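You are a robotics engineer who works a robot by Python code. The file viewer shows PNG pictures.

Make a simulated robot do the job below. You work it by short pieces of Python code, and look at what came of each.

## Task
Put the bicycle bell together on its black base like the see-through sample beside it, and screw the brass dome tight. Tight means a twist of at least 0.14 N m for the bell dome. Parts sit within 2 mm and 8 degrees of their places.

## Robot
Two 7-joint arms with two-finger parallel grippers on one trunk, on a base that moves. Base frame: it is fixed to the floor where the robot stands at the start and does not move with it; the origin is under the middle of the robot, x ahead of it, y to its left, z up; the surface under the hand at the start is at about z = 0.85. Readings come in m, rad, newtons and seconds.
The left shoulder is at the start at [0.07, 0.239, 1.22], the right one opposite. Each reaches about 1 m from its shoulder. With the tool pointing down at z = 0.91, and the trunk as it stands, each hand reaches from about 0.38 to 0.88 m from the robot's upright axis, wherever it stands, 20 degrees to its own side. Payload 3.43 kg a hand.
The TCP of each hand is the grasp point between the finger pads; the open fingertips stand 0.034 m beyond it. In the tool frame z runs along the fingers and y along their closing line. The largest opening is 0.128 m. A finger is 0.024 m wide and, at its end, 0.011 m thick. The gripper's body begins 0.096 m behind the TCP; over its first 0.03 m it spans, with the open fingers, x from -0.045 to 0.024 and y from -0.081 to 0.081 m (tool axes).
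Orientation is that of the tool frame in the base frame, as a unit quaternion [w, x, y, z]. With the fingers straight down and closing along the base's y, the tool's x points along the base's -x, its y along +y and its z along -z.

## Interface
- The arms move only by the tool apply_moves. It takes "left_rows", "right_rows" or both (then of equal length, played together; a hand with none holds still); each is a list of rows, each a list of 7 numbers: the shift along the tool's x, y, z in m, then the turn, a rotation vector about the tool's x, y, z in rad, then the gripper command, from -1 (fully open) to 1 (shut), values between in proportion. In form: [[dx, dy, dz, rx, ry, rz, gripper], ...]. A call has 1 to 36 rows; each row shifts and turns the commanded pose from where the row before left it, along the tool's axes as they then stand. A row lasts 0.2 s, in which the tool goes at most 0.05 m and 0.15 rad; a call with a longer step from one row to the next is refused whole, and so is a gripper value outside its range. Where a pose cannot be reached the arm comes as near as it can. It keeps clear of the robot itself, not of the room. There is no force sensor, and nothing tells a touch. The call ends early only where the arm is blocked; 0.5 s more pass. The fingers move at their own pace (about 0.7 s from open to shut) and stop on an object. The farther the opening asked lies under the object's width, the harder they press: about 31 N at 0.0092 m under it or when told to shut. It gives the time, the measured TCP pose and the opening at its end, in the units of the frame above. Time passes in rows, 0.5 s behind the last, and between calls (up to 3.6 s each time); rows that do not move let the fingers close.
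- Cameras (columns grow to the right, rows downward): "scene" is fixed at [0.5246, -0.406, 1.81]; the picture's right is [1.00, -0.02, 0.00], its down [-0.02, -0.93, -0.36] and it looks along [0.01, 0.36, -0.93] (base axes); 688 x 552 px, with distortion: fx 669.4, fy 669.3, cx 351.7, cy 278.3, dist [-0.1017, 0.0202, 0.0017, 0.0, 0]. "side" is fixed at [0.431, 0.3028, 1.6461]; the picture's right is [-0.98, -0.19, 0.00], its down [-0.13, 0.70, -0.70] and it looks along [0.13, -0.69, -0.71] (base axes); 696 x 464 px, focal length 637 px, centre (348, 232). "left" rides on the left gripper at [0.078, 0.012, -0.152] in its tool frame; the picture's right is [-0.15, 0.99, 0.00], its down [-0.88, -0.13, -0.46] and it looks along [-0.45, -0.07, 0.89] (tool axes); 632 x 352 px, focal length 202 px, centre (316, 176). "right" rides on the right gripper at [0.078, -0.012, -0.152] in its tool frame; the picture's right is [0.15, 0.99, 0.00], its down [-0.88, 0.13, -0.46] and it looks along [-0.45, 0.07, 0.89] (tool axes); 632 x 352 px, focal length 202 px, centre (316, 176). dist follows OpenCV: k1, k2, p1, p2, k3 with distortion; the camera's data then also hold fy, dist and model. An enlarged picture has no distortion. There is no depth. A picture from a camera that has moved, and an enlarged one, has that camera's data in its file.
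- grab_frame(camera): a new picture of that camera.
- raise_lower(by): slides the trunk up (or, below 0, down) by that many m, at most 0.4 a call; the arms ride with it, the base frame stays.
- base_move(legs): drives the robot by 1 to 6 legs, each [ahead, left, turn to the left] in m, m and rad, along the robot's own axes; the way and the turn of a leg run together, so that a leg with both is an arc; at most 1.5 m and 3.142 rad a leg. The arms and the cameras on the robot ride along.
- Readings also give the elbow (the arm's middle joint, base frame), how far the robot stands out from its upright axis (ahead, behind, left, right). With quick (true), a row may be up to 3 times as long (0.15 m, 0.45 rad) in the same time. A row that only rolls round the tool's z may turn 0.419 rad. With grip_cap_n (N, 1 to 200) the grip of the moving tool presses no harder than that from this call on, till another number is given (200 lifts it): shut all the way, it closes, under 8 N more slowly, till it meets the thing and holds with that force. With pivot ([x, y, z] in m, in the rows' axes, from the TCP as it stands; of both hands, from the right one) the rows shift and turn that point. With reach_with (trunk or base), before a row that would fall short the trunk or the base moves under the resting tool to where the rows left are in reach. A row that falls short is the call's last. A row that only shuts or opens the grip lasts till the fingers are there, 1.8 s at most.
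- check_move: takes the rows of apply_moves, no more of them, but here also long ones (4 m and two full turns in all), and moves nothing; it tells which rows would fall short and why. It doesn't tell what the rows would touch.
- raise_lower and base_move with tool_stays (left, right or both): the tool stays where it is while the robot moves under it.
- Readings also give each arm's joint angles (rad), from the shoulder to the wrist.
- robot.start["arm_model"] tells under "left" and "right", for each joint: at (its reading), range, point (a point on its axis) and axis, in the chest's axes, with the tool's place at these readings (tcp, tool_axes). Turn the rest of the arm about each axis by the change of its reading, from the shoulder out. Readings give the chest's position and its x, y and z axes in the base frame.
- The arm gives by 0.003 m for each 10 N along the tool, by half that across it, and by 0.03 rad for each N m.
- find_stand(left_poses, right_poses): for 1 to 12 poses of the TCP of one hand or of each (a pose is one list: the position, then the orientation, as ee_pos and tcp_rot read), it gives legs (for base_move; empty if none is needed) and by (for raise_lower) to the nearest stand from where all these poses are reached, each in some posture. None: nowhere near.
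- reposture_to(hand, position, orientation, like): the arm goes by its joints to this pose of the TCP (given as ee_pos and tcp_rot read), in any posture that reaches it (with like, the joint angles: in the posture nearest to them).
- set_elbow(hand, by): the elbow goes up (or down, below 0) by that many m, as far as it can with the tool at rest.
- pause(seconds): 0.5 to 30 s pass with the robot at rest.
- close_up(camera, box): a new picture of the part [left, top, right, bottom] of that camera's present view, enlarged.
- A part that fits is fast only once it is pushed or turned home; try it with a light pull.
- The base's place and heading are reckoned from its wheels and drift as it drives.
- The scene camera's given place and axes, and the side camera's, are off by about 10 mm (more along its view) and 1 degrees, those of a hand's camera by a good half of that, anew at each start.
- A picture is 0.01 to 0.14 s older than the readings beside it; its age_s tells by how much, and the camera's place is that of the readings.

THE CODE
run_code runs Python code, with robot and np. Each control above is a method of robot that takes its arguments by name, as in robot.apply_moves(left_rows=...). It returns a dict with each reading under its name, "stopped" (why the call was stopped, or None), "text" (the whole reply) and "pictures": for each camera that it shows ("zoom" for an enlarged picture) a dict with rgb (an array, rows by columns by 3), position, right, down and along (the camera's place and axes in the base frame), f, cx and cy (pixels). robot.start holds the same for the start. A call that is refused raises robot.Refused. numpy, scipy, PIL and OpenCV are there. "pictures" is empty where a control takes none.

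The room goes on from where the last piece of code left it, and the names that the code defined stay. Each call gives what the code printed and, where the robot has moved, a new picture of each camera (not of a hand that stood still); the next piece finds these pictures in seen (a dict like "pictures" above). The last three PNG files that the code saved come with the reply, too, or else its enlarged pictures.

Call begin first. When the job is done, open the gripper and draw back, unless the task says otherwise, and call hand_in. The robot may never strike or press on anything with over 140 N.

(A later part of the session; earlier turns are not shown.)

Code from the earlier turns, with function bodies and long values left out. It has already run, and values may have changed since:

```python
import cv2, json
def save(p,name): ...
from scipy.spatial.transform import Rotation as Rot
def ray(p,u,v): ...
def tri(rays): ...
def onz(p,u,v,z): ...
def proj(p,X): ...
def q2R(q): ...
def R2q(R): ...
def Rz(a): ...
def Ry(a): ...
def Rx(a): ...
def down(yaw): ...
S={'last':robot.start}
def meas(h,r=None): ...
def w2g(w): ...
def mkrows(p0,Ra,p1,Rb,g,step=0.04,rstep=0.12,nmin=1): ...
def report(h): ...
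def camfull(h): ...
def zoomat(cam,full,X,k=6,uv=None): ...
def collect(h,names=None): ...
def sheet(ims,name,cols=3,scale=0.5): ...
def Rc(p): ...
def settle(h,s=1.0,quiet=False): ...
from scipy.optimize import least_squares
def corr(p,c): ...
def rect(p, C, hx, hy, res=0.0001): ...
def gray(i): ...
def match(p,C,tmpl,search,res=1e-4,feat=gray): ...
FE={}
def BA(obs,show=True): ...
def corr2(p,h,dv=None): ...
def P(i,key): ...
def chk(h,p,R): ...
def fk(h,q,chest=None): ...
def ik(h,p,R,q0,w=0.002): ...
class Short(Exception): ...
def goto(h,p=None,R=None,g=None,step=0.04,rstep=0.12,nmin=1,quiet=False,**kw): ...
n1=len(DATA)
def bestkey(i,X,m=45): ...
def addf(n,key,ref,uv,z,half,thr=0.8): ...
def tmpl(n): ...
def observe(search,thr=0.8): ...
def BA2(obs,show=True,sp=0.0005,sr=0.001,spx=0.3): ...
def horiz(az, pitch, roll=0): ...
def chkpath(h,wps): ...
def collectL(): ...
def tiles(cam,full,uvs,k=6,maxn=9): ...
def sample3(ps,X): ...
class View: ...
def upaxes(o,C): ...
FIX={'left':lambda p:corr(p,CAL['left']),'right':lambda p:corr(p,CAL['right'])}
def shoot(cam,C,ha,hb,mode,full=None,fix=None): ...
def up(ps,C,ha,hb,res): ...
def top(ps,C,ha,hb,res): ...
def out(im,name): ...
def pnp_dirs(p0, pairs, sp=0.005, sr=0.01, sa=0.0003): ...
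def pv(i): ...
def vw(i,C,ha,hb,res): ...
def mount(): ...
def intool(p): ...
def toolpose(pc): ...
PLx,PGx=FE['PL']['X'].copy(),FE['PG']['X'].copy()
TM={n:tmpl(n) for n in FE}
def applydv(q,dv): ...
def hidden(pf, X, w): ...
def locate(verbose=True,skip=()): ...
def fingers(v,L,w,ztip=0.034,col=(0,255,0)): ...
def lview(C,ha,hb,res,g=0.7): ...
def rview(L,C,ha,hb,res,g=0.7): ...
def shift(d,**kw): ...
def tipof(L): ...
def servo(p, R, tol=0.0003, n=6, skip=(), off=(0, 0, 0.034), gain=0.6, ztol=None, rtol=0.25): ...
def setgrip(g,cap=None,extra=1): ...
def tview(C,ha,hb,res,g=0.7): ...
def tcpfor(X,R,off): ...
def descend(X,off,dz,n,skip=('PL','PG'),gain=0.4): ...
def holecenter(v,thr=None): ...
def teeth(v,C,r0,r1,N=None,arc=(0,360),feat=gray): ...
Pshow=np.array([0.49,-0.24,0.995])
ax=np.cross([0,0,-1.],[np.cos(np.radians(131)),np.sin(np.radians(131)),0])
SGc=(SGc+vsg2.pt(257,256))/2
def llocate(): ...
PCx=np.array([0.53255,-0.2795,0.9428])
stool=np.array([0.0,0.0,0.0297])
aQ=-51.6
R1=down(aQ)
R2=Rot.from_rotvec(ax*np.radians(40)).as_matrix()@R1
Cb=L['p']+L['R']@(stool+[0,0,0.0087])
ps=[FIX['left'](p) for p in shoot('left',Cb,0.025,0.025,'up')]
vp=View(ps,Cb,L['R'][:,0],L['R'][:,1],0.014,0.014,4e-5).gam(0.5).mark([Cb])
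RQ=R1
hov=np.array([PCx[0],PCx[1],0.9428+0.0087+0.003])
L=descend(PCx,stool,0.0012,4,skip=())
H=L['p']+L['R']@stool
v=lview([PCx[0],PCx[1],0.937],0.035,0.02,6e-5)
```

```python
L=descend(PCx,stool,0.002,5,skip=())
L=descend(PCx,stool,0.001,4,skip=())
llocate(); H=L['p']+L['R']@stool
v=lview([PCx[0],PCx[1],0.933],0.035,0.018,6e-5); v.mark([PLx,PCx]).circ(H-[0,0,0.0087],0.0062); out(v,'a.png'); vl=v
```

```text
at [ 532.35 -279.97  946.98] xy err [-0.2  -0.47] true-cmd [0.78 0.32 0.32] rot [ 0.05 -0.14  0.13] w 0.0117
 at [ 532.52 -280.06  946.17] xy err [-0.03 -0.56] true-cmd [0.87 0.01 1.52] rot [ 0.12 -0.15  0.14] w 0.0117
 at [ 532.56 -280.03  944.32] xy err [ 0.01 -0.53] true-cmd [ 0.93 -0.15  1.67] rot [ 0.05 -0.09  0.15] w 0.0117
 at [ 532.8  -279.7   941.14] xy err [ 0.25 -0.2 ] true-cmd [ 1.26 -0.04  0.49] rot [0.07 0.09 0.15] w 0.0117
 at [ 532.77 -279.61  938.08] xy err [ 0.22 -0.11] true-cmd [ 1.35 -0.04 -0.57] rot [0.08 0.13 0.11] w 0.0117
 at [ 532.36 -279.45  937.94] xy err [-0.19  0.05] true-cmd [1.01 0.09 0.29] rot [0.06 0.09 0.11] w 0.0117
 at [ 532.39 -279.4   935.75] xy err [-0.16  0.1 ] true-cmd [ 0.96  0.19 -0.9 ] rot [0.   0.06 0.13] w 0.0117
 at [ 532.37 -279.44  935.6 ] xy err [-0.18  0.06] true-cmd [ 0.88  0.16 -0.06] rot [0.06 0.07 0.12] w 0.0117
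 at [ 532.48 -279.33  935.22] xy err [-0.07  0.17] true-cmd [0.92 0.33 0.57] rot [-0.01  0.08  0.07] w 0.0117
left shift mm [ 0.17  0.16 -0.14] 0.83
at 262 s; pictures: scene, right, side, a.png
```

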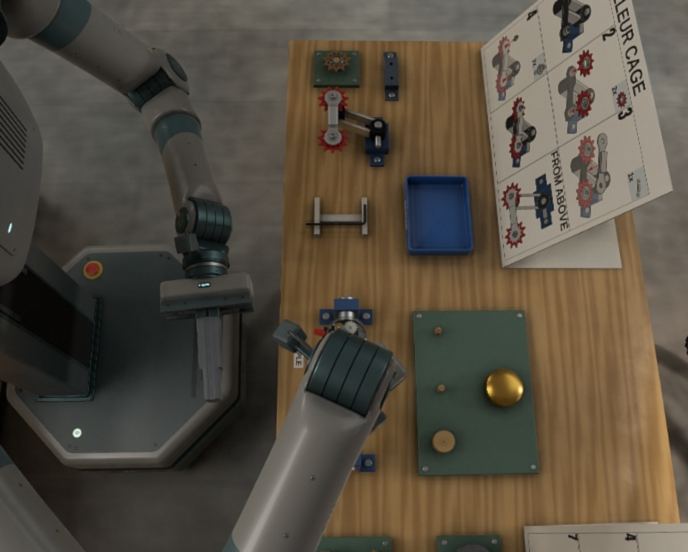

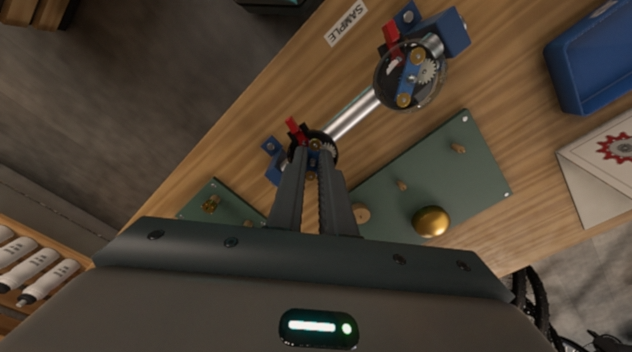

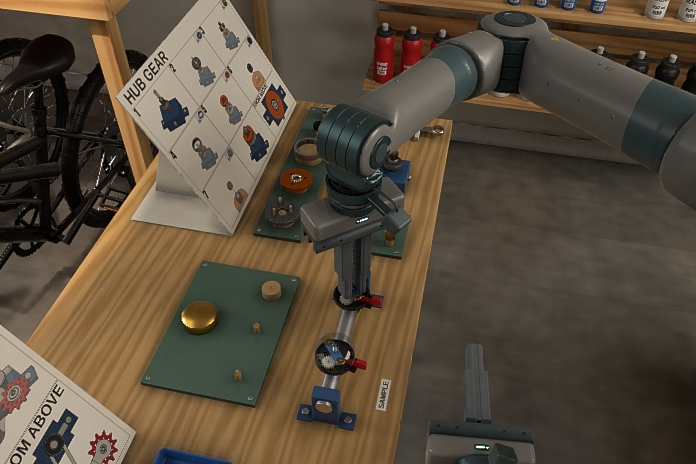

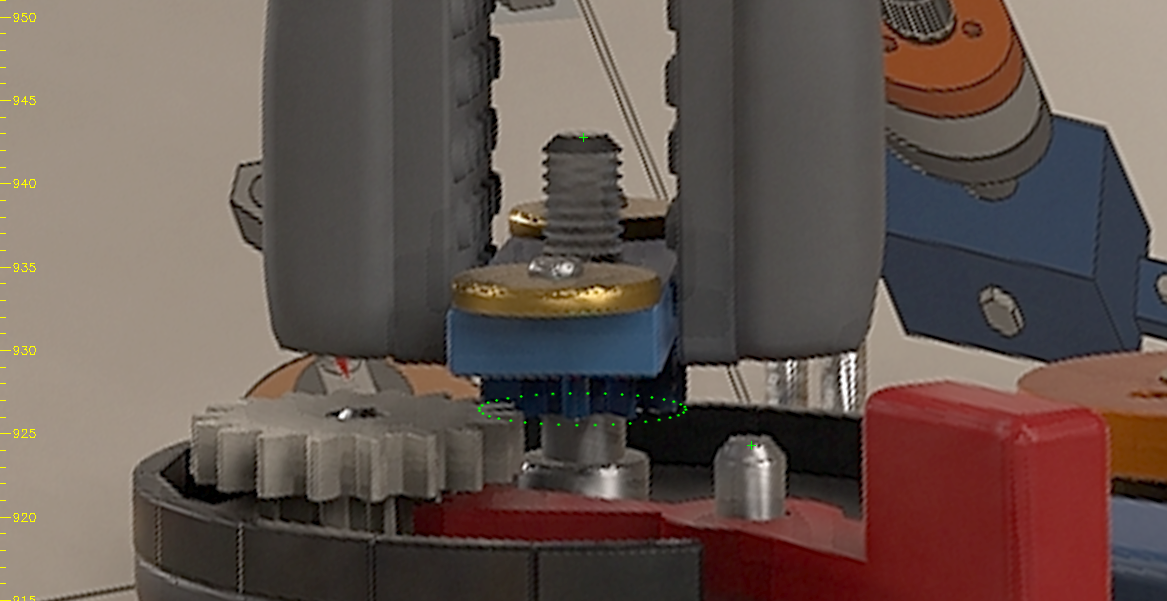

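```python
M=(PCx*9+PGx*5.5)/14.5; M[2]=0.927
v=lview(M,0.016,0.008,3e-5,0.5); out(v,'a.png')
L=locate(); v=rview(L,[0.53,-0.275,0.9272],0.04,0.025,7e-5,0.6); out(v,'b.png')
```

```text
loc [ 532.52 -279.32  964.92] vs cmd [0.92 0.33 0.57] rot [-0.01  0.08  0.07] | BS2:0.2 BS4:0.3 L1:0.2 L2:0.3 SG:0.1 TS3:0.0 W1:0.1 W2:0.1
at 262 s; pictures: a.png, b.png
```

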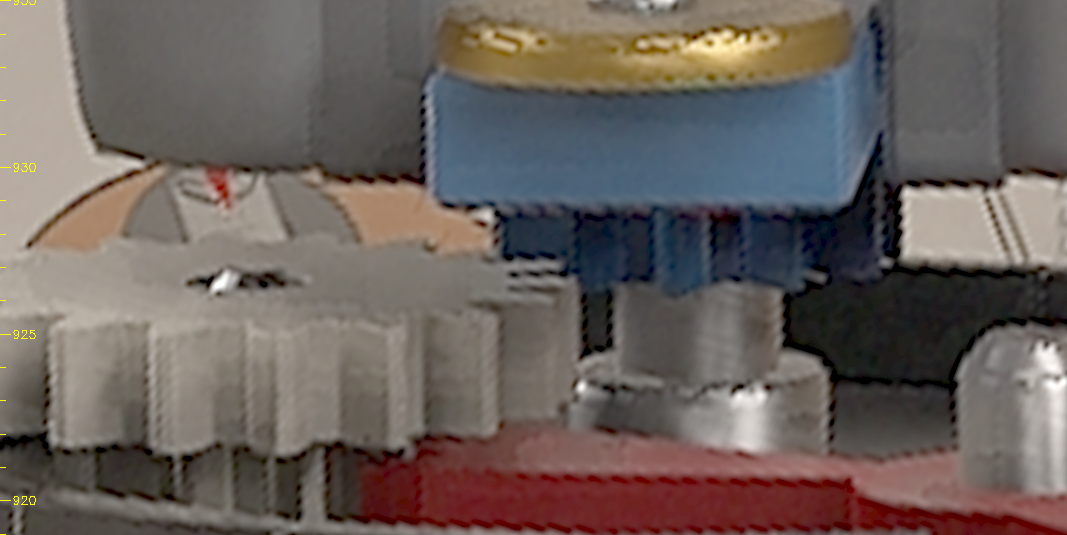

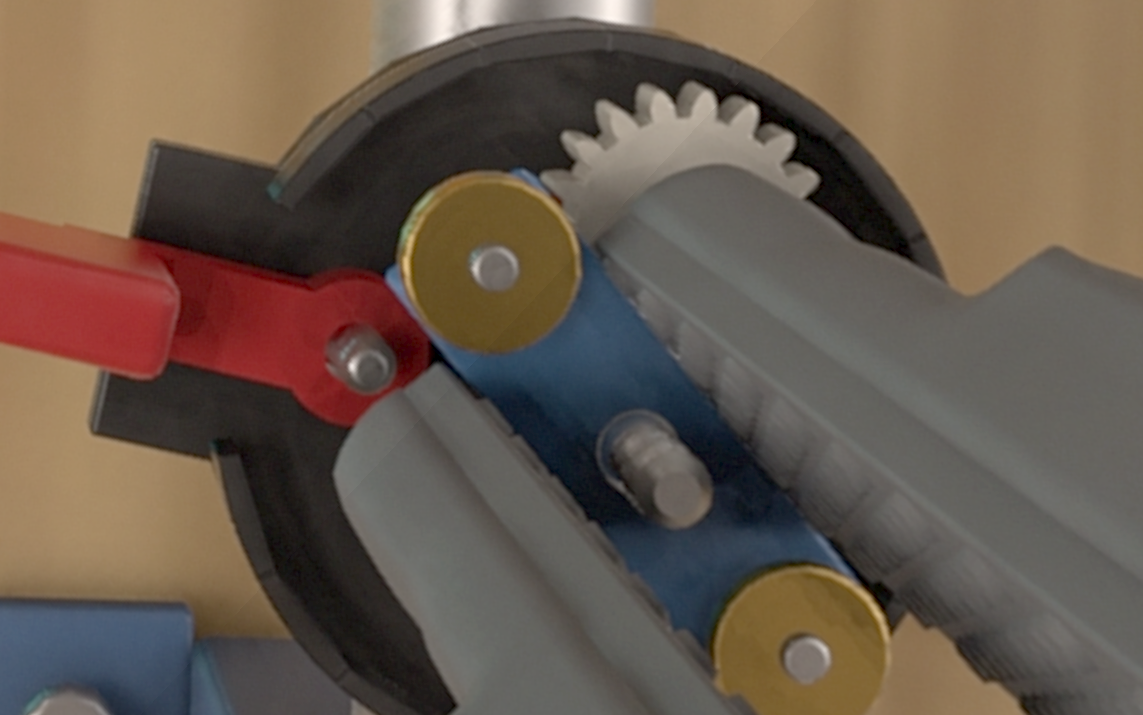

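```python
L=descend(PCx,stool,0.0008,1,skip=())
llocate(); v=lview(M,0.016,0.008,3e-5,0.5); out(v,'a.png')
```

```text
at [ 532.54 -279.33  934.44] xy err [-0.01  0.17] true-cmd [0.96 0.43 0.59] rot [-0.06  0.09  0.13] w 0.0117
left shift mm [ 0.13  0.12 -0.14] 0.85
at 263 s; pictures: scene, left, side, a.png
```

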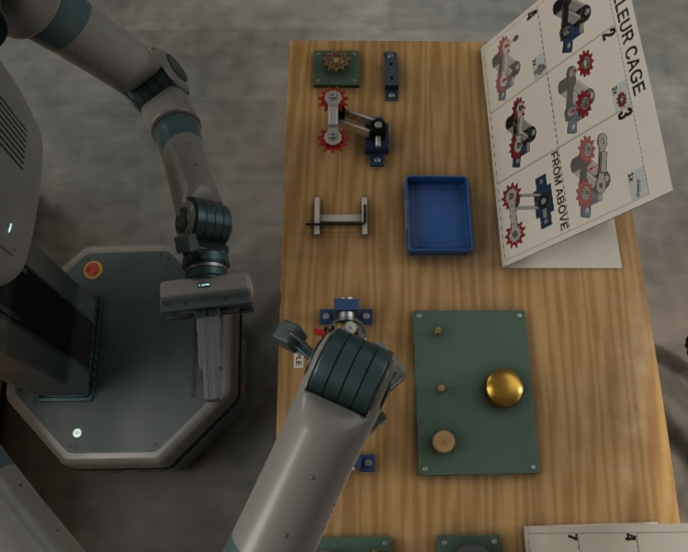

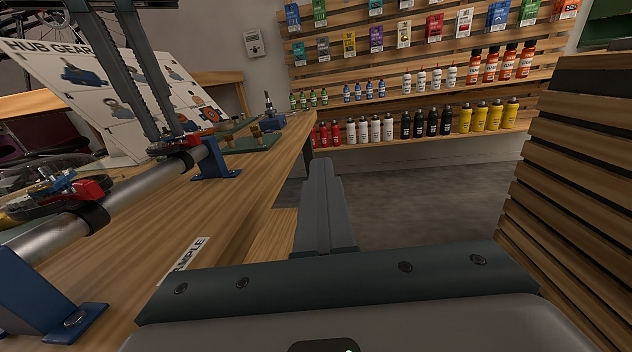

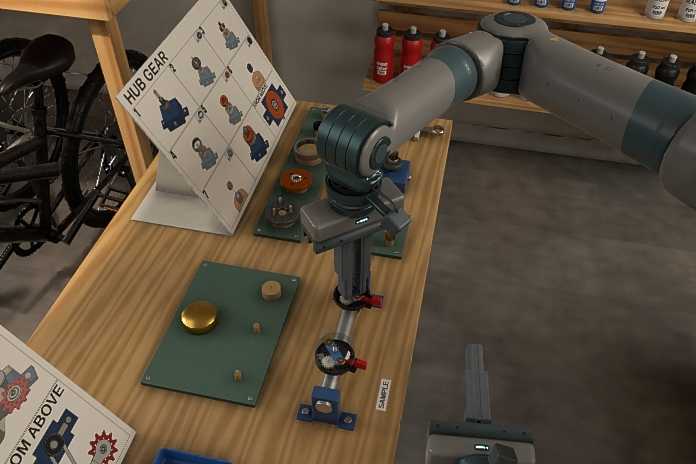

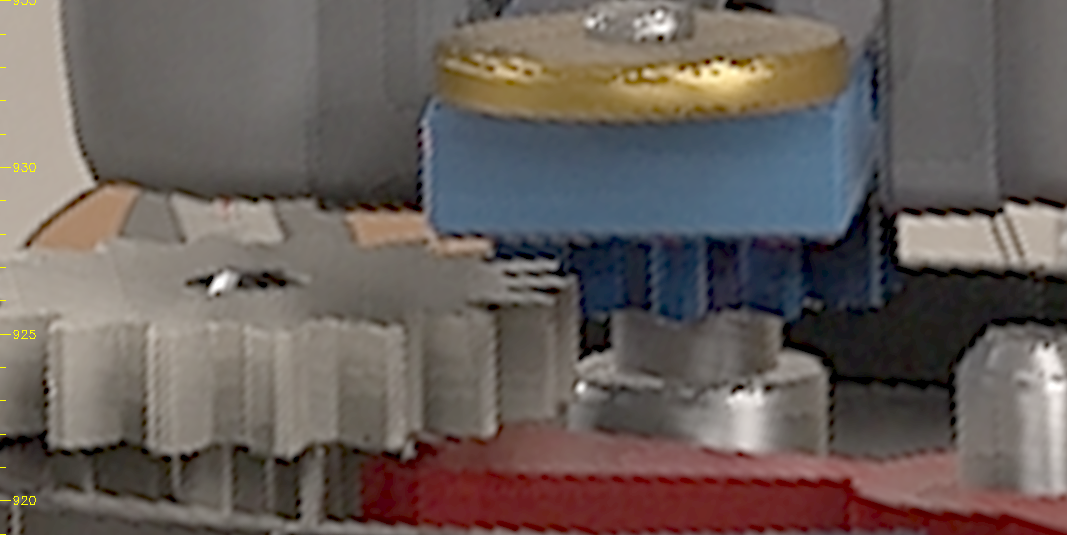

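```python
L=descend(PCx,stool,0.0007,2,skip=())
H=L['p']+L['R']@stool
if H[2]>0.9328: L=descend(PCx,stool,0.0006,1,skip=())
setgrip(w2g(0.018))
shift([0,0,0.008],step=0.002); shift([0,0,0.03],step=0.008)
L=locate(); llocate()
v=lview([PCx[0],PCx[1],0.931],0.04,0.018,7e-5); v.mark([PLx,PCx]); out(v,'a.png'); vl=v
v=rview(L,[0.525,-0.277,0.9337],0.045,0.03,8e-5,0.7); out(v,'b.png')
```

```text
at [ 532.68 -279.39  932.26] xy err [0.13 0.11] true-cmd [ 1.11  0.38 -0.89] rot [0.04 0.13 0.12] w 0.0117
 at [ 532.67 -279.39  932.23] xy err [0.12 0.11] true-cmd [ 1.14  0.42 -0.22] rot [0.05 0.08 0.11] w 0.0117
width 0.0177 stopped None []
loc [ 533.44 -278.98  999.96] vs cmd [ 1.86  0.86 -0.19] rot [0.11 0.11 0.11] | BS2:0.1 BS4:0.3 L1:0.1 L2:0.2 SG:0.1 TS3:0.1 W1:0.1 W2:0.2
left shift mm [ 0.13  0.12 -0.2 ] 0.85
at 268 s; pictures: scene, right, left, side, a.png, b.png
```

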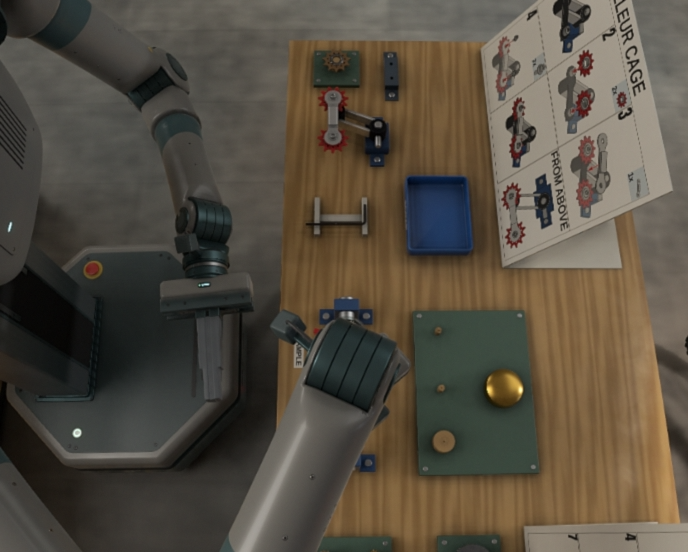

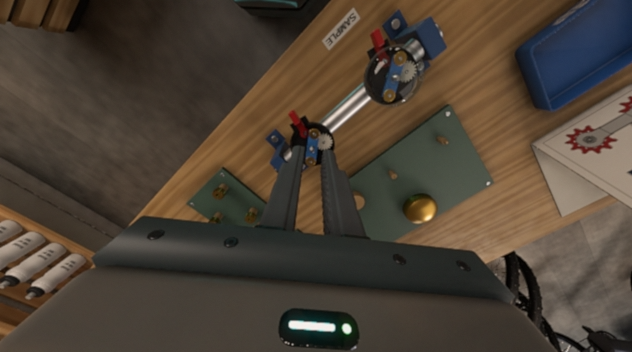

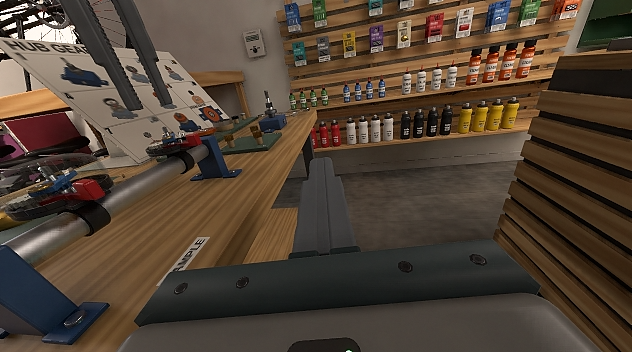

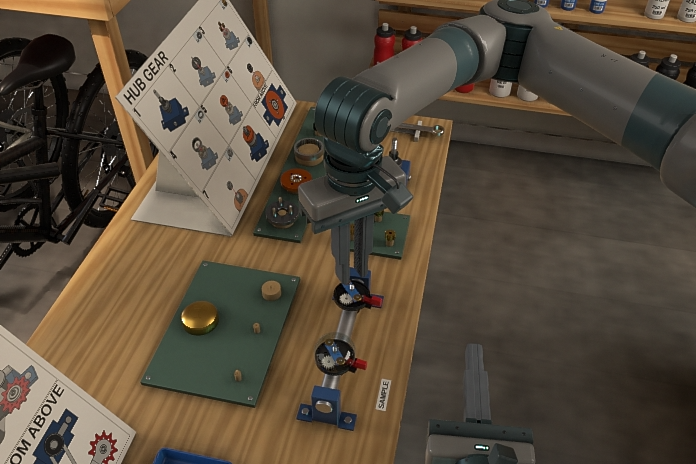

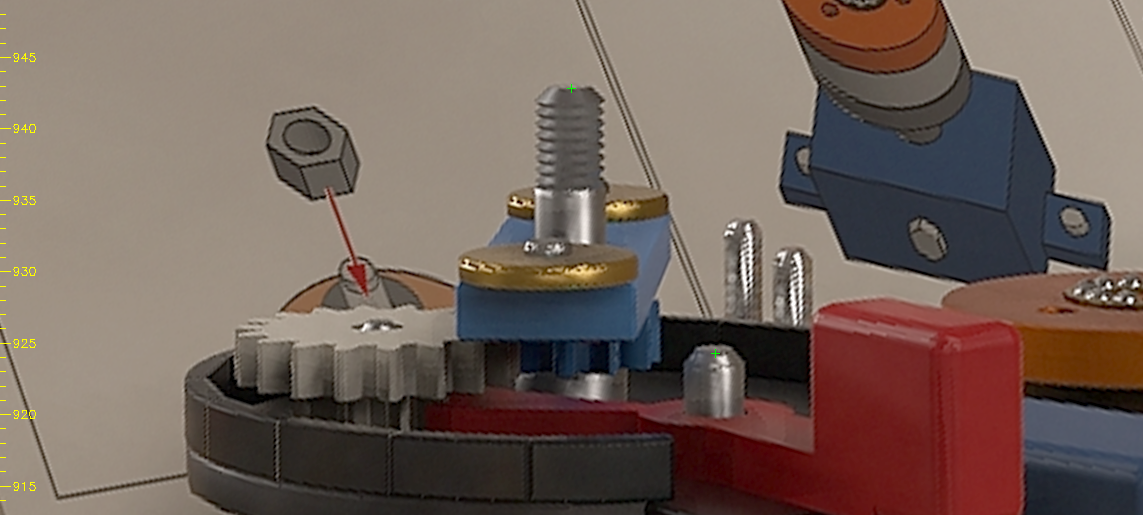

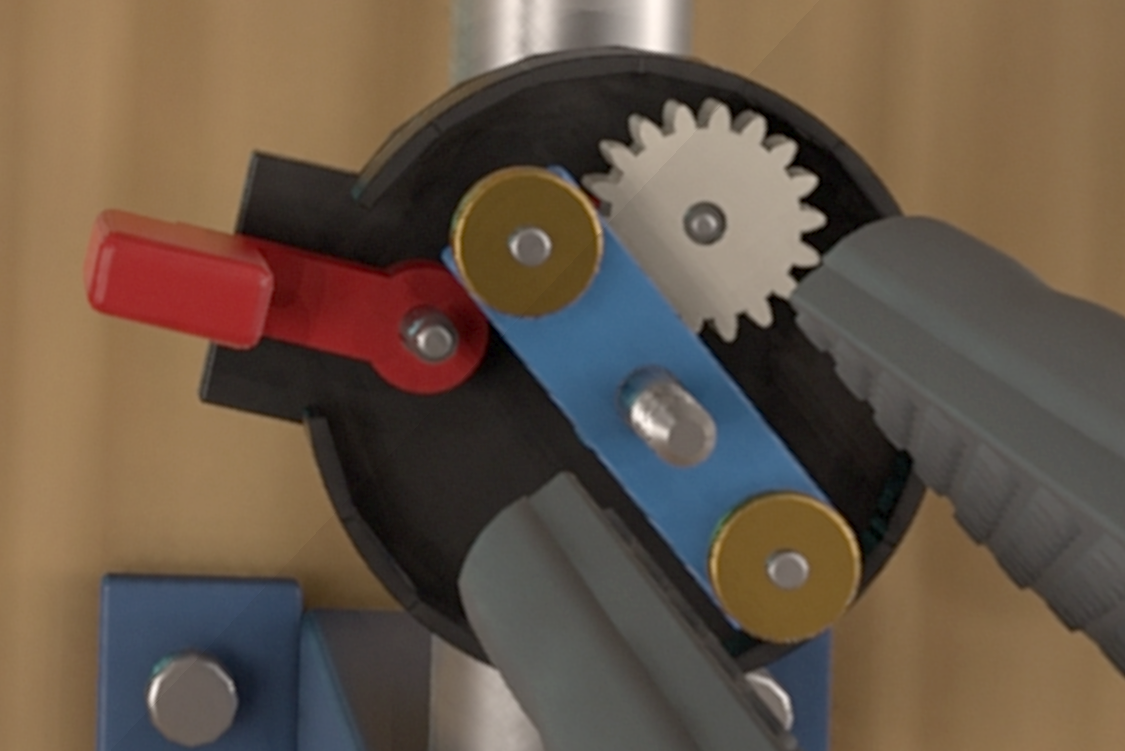

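```python
shift([0,0,0.015]); setgrip(-1.0)
OFF=np.array([PGx[0]-SGc[0],PGx[1]-SGc[1],0]); print(OFF)
rays={n:[] for n in('W1','W2','SG')}; ims=[]
for p,y in [([0.53,-0.25,1.01],0),([0.533,-0.21,1.01],90),([0.51,-0.25,1.01],150)]:
    goto('right',p,down(y),quiet=True); settle('right',0.5,quiet=True); L=locate()
    v=rview(L,[0.525,-0.277,0.9272],0.04,0.03,1.3e-4,0.75); ims.append(v.im)
    for n in rays:
        X=FE[n]['X']+OFF; pz=max(v.ps,key=lambda q:min(*(proj(q,X)),*(np.array([632,352])-proj(q,X))))
        uv,s,Xm=match(pz,X,TM[n],0.002); rays[n].append(ray(pz,*uv)); print(n,round(s,2),end=' ')
    ims.append(rview(L,np.array([0.525,-0.277,0.9272])-OFF,0.04,0.03,1.3e-4,0.75).im)
for n in rays: X,e=tri(rays[n]); print(n,'minus sample (mm)',np.round((X-OFF-FE[n]['X'])*1000,2))
sheet(ims,'a.png',cols=2,scale=1)
```

```text
width 0.1275 stopped None []
[-0.0029 -0.1102  0.    ]
loc [ 532.56 -248.22 1009.52] vs cmd [ 2.56  1.78 -0.48] rot [ 0.21  0.28 -0.09] | BS2:0.0 BS4:0.2 L1:0.1 L2:0.1 PL:0.2 TS1:0.1 W1:0.1 W2:0.1
W1 0.77 W2 0.74 SG 0.96 loc [ 534.62 -208.97 1008.6 ] vs cmd [ 1.62  1.03 -1.4 ] rot [ 0.24  0.26 -0.11] | BS1:0.1 BS2:0.1 BS3:0.2 L1:0.1 L2:0.1 SG:0.1 TS3:0.1 W1:0.2 W2:0.1
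W1 0.7 W2 0.75 SG 0.97 loc [ 510.62 -249.26 1010.64] vs cmd [0.62 0.74 0.64] rot [0.23 0.17 0.01] | BS1:0.1 BS3:0.1 L1:0.1 L2:0.1 TS4:0.1
W1 0.58 W2 0.51 SG 0.95 W1 minus sample (mm) [-0.14  0.45 -0.25]
W2 minus sample (mm) [ 0.16  0.47 -0.43]
SG minus sample (mm) [ 0.04  0.32 -0.04]
at 279 s; pictures: scene, right, side, a.png
```

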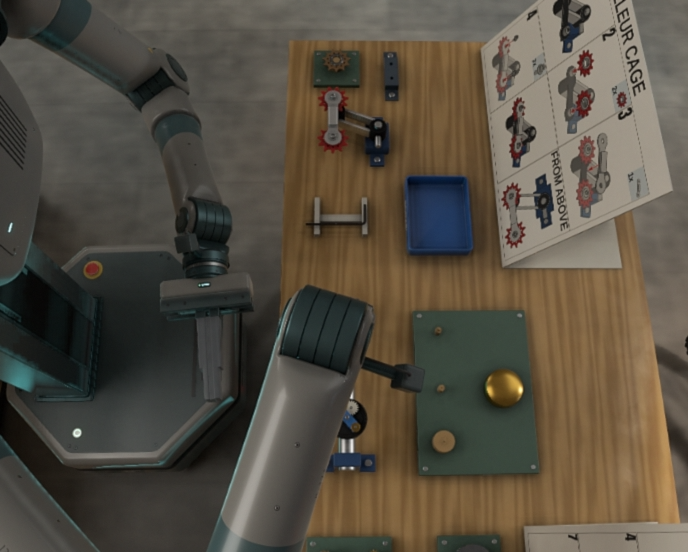

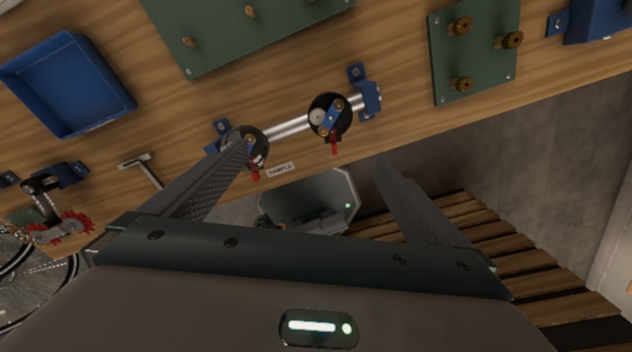

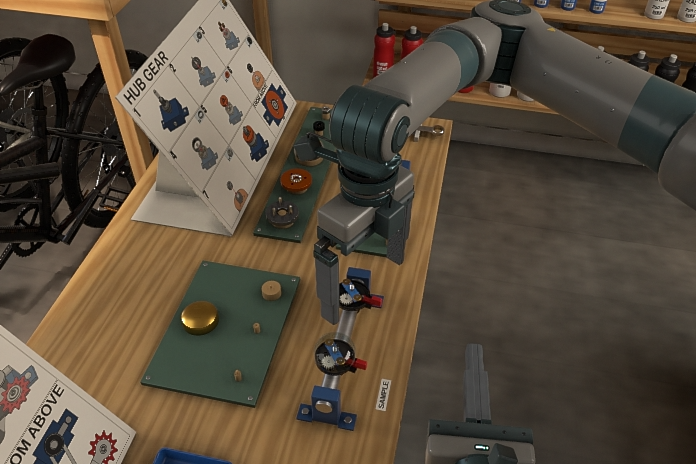

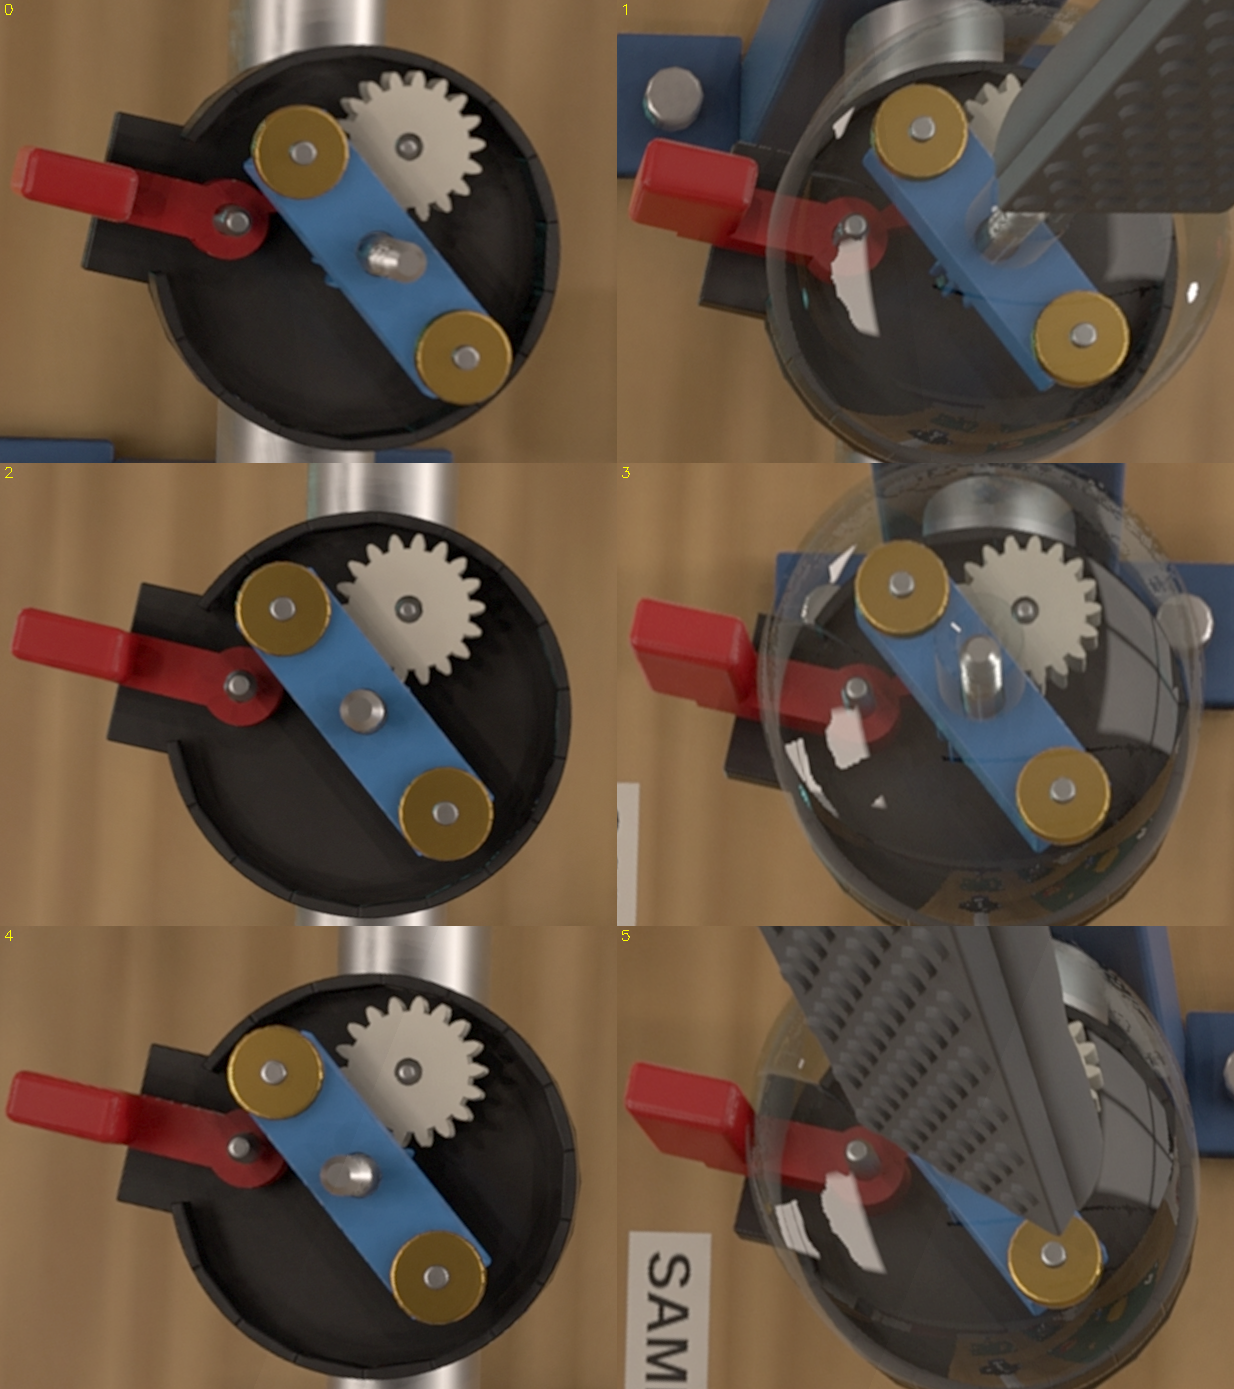

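```python
D0=np.array([0.76,-0.24,0.872])
def dome_edges(v,C):
    im=cv2.GaussianBlur(v.raw.astype(np.float32),(0,0),1); f1=(im[...,0]-im[...,1])/(im.sum(2)+30); f2=(im[...,1]-im[...,2])/(im.sum(2)+30)
    pts=[];pts2=[]
    rs=np.arange(0.018,0.037,0.00005)
    for a in np.radians(np.arange(0,360,6)):
        X=np.array(C)+rs[:,None]*(np.cos(a)*v.ea+np.sin(a)*v.eb); uv=v.px(X).astype(np.float32)
        s=cv2.remap(f1,uv[None,:,0],uv[None,:,1],cv2.INTER_LINEAR)[0]; g=s[:-6]-s[6:]; k=np.argmax(g); pts.append(X[k+3])
        s=cv2.remap(f2,uv[None,:,0],uv[None,:,1],cv2.INTER_LINEAR)[0]; g=s[:-6]-s[6:]; k=np.argmax(g); pts2.append(X[k+3])
    return np.array(pts),np.array(pts2)
VV=[top([P(i,'dome')],D0,0.038,0.038,1.3e-4) for i in range(n1,n1+5)]
E=[dome_edges(v,D0) for v in VV]
def res(x):
    o=[]
    for v,(p,_) in zip(VV,E):
        d=p-v.o; Y=v.o+d*((x[2]-v.o[2])/d[:,2])[:,None]; o+=list(np.hypot(Y[:,0]-x[0],Y[:,1]-x[1])-x[3])
    return np.array(o)*1000
s=least_squares(res,[0.76,-0.24,0.872,0.027],loss='cauchy',f_scale=0.1,x_scale=1e-3); print(s.x*1000,np.median(np.abs(s.fun)))
DS=s.x[:3].copy(); rS=s.x[3]
sheet([v.gam(0.55).circ(DS,rS).circ([DS[0],DS[1],0.858],0.0282,(255,0,255)).im for v in VV[:4]],'a.png',cols=2,scale=1)
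llocate(); SC=PCx-OFF
v=lview([SC[0],SC[1],0.934],0.038,0.02,6e-5,0.7); out(v,'b.png')
```

```text
[ 759.3306 -235.881   873.6834   26.4255] 0.12365337373627418
left shift mm [ 0.13  0.12 -0.2 ] 0.85
at 279 s; pictures: a.png, b.png
```

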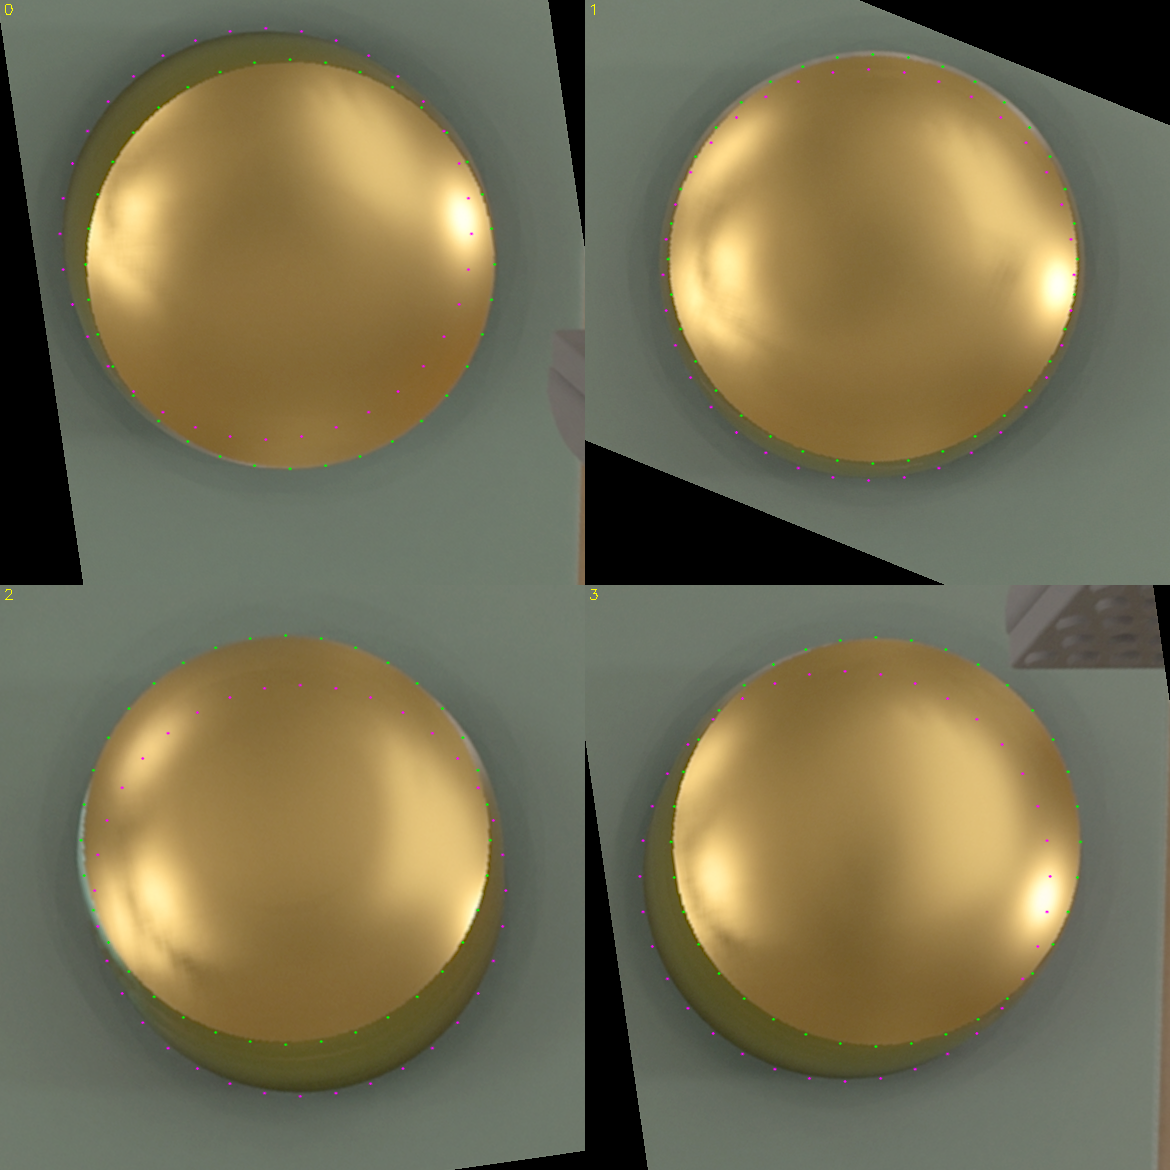

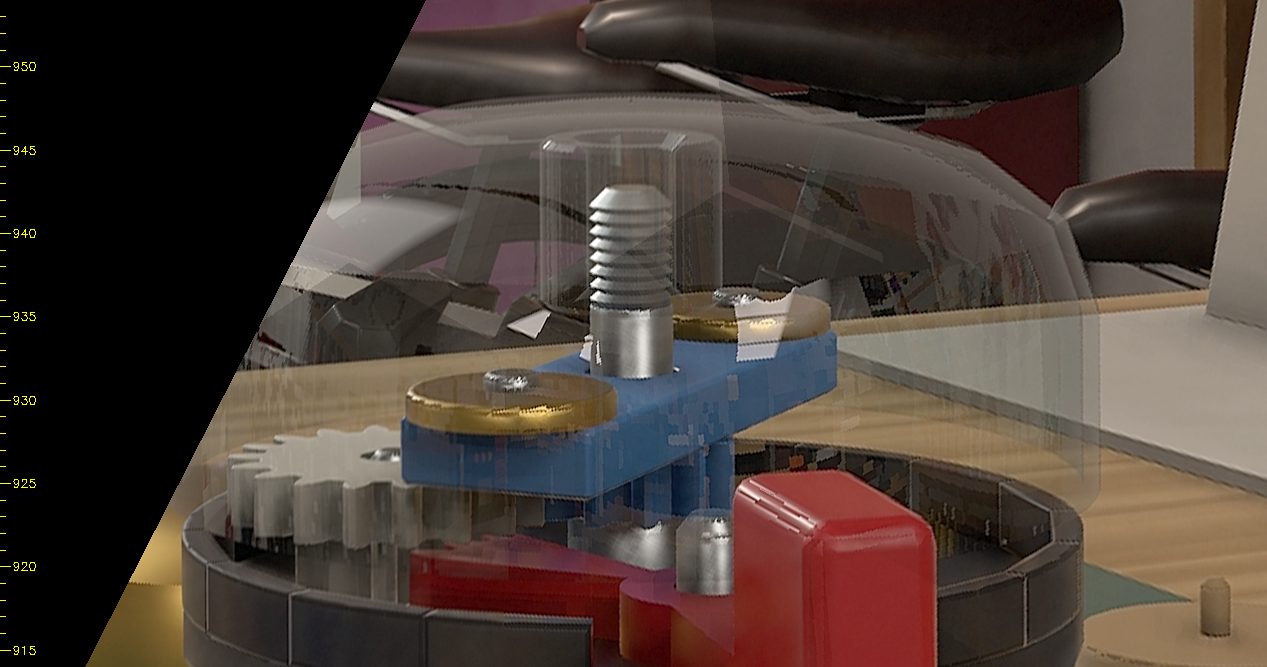

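```python
Db=np.array([DS[0],DS[1],0.8578])
RD=down(75)
goto('right',[0.65,-0.245,1.02],down(110),g=w2g(0.074),quiet=True)
tipD=Db+[0,0,0.004]
goto('right',tipD+[0,0,0.034+0.08],RD,quiet=True)
goto('right',tipD+[0,0,0.034+0.028],RD,step=0.015)
L=servo(tipD+[0,0,0.028],RD,tol=0.0009,ztol=0.0015)
shift([0,0,-0.025],step=0.005)
L=servo(tipD,RD,tol=0.0004,ztol=0.0007,n=8,gain=0.5)
L=locate(); v=rview(L,DS,0.05,0.04,1e-4); fingers(v,L,0.074); v.circ(DS,rS); out(v,'a.png')
```

```text
right pos [ 0.7582 -0.2357  0.9243] err mm [-1.13  0.18  0.5 ] rot err deg [ 0.11  0.23 -0.11] w 0.0735 stopped None
 servo err mm [-0.62 -1.17 -0.17] deg [-0.12 -0.19  0.05]
 servo err mm [-0.69 -1.3   0.03] deg [-0.03 -0.12  0.02]
 servo err mm [-0.45  0.04  0.38] deg [-0.03 -0.08  0.03]
 servo err mm [ 0.    0.42 -3.25] deg [-0.01 -0.15  0.  ]
 servo err mm [-0.42 -0.23  1.44] deg [-0.01 -0.05  0.03]
 servo err mm [ 0.23 -0.49  1.02] deg [-0.   -0.17  0.01]
 servo err mm [ 0.34 -0.89 -0.86] deg [ 0.06 -0.14  0.01]
 servo err mm [0.05 0.63 0.19] deg [-0.05 -0.09  0.02]
 servo err mm [-0.13  0.13  0.5 ] deg [-0.02 -0.14  0.01]
loc [ 759.55 -236.02  895.3 ] vs cmd [ 0.9   1.41 -1.05] rot [ 0.02  0.14 -0.01] | SG:0.0 TS2:0.0
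at 289 s; pictures: scene, right, left, side, a.png
```

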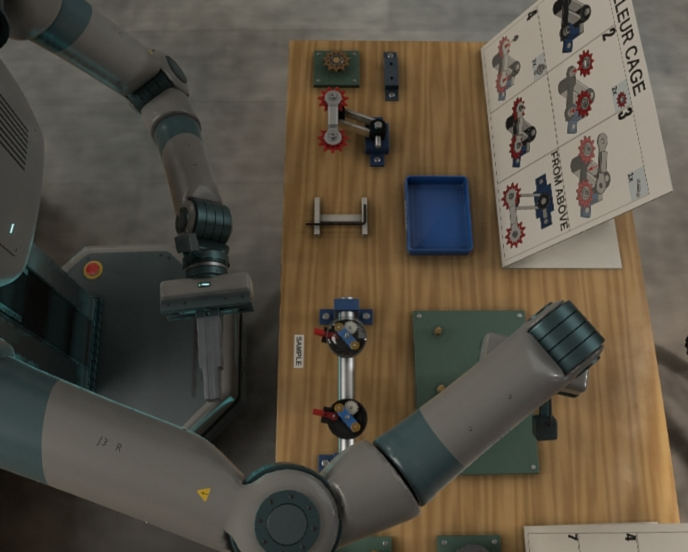

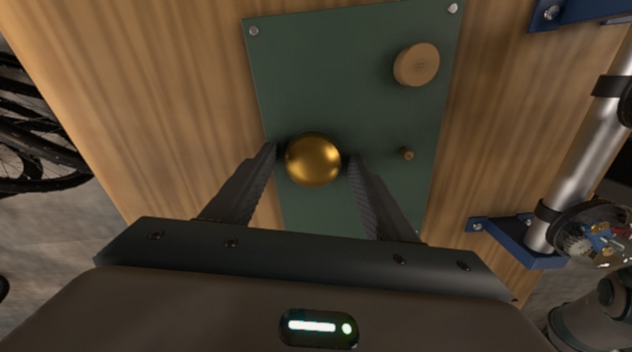

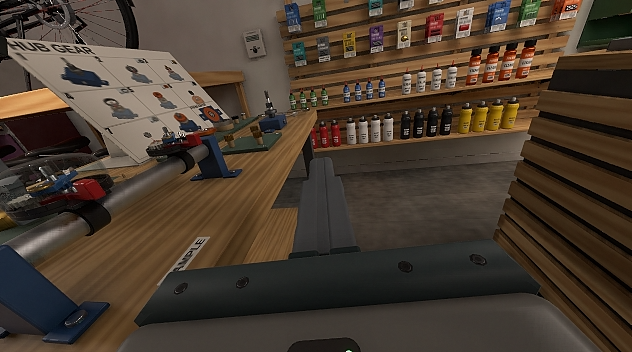

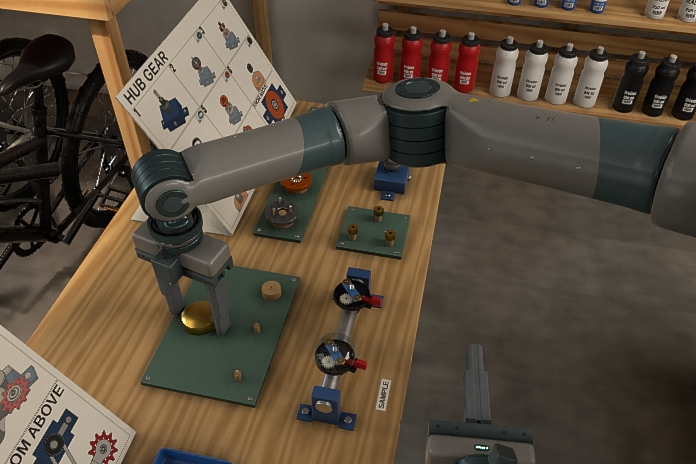

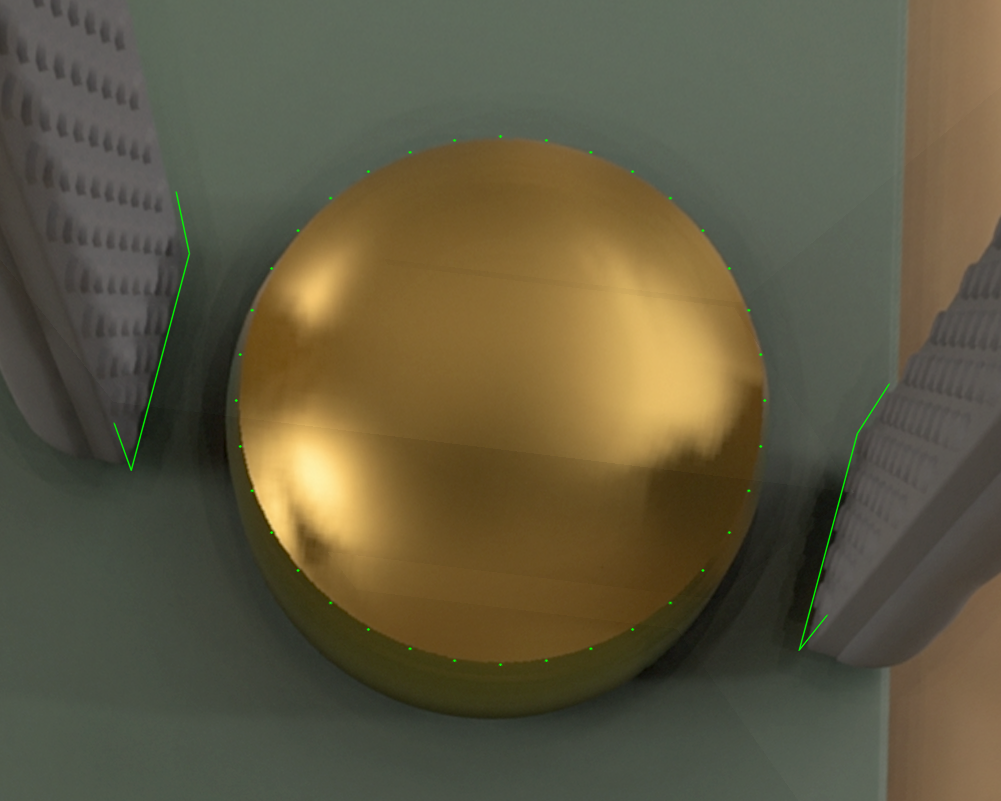

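```python
Lb=L
setgrip(1.0,15); settle('right',0.5)
L=locate(); Lg=L
dtool=Lb['R'].T@(DS-Lb['p']); print(dtool,L['R'].T@(DS-L['p']))
def domeintool(show=None):
    v=tview(dtool,0.036,0.036,1.2e-4,0.6); p,_=dome_edges(v,dtool)
    d=p-dtool; ang=np.degrees(np.arctan2(d[:,1],d[:,0])); 
    s=least_squares(lambda x:(np.hypot(p[:,0]-x[0],p[:,1]-x[1])-x[2])*1000,[dtool[0],dtool[1],0.0262],loss='cauchy',f_scale=0.1,x_scale=1e-3)
    print('dome circle in tool (mm)',np.round(s.x*1000,2),np.round(np.median(np.abs(s.fun)),2))
    v.circ([s.x[0],s.x[1],dtool[2]],s.x[2]); return v,s.x
v0,_=domeintool()
shift([0,0,0.006],step=0.002); shift([0,0,0.025],step=0.005)
v1,dc=domeintool()
sheet([v0.im,v1.im],'a.png',cols=2,scale=1); report('right')
```

```text
width 0.0548 stopped None []
right pos [ 0.7591 -0.2368  0.8963] err mm [ 0.46  0.64 -0.05] rot err deg [0.09 0.07 0.05] w 0.0548 stopped None
loc [ 760.06 -236.02  895.72] vs cmd [ 1.42  1.42 -0.63] rot [ 0.16  0.06 -0.01] | SG:0.0 TS2:0.0
[-0.0001  0.0002  0.0216] [0.0001 0.0007 0.022 ]
dome circle in tool (mm) [ 0.   -0.12 26.23] 0.09
dome circle in tool (mm) [ 0.1  -0.1  26.28] 0.17
right pos [ 0.7596 -0.2362  0.9275] err mm [0.96 1.24 0.15] rot err deg [0.09 0.07 0.05] w 0.0548 stopped None
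at 294 s; pictures: scene, right, side, a.png
```

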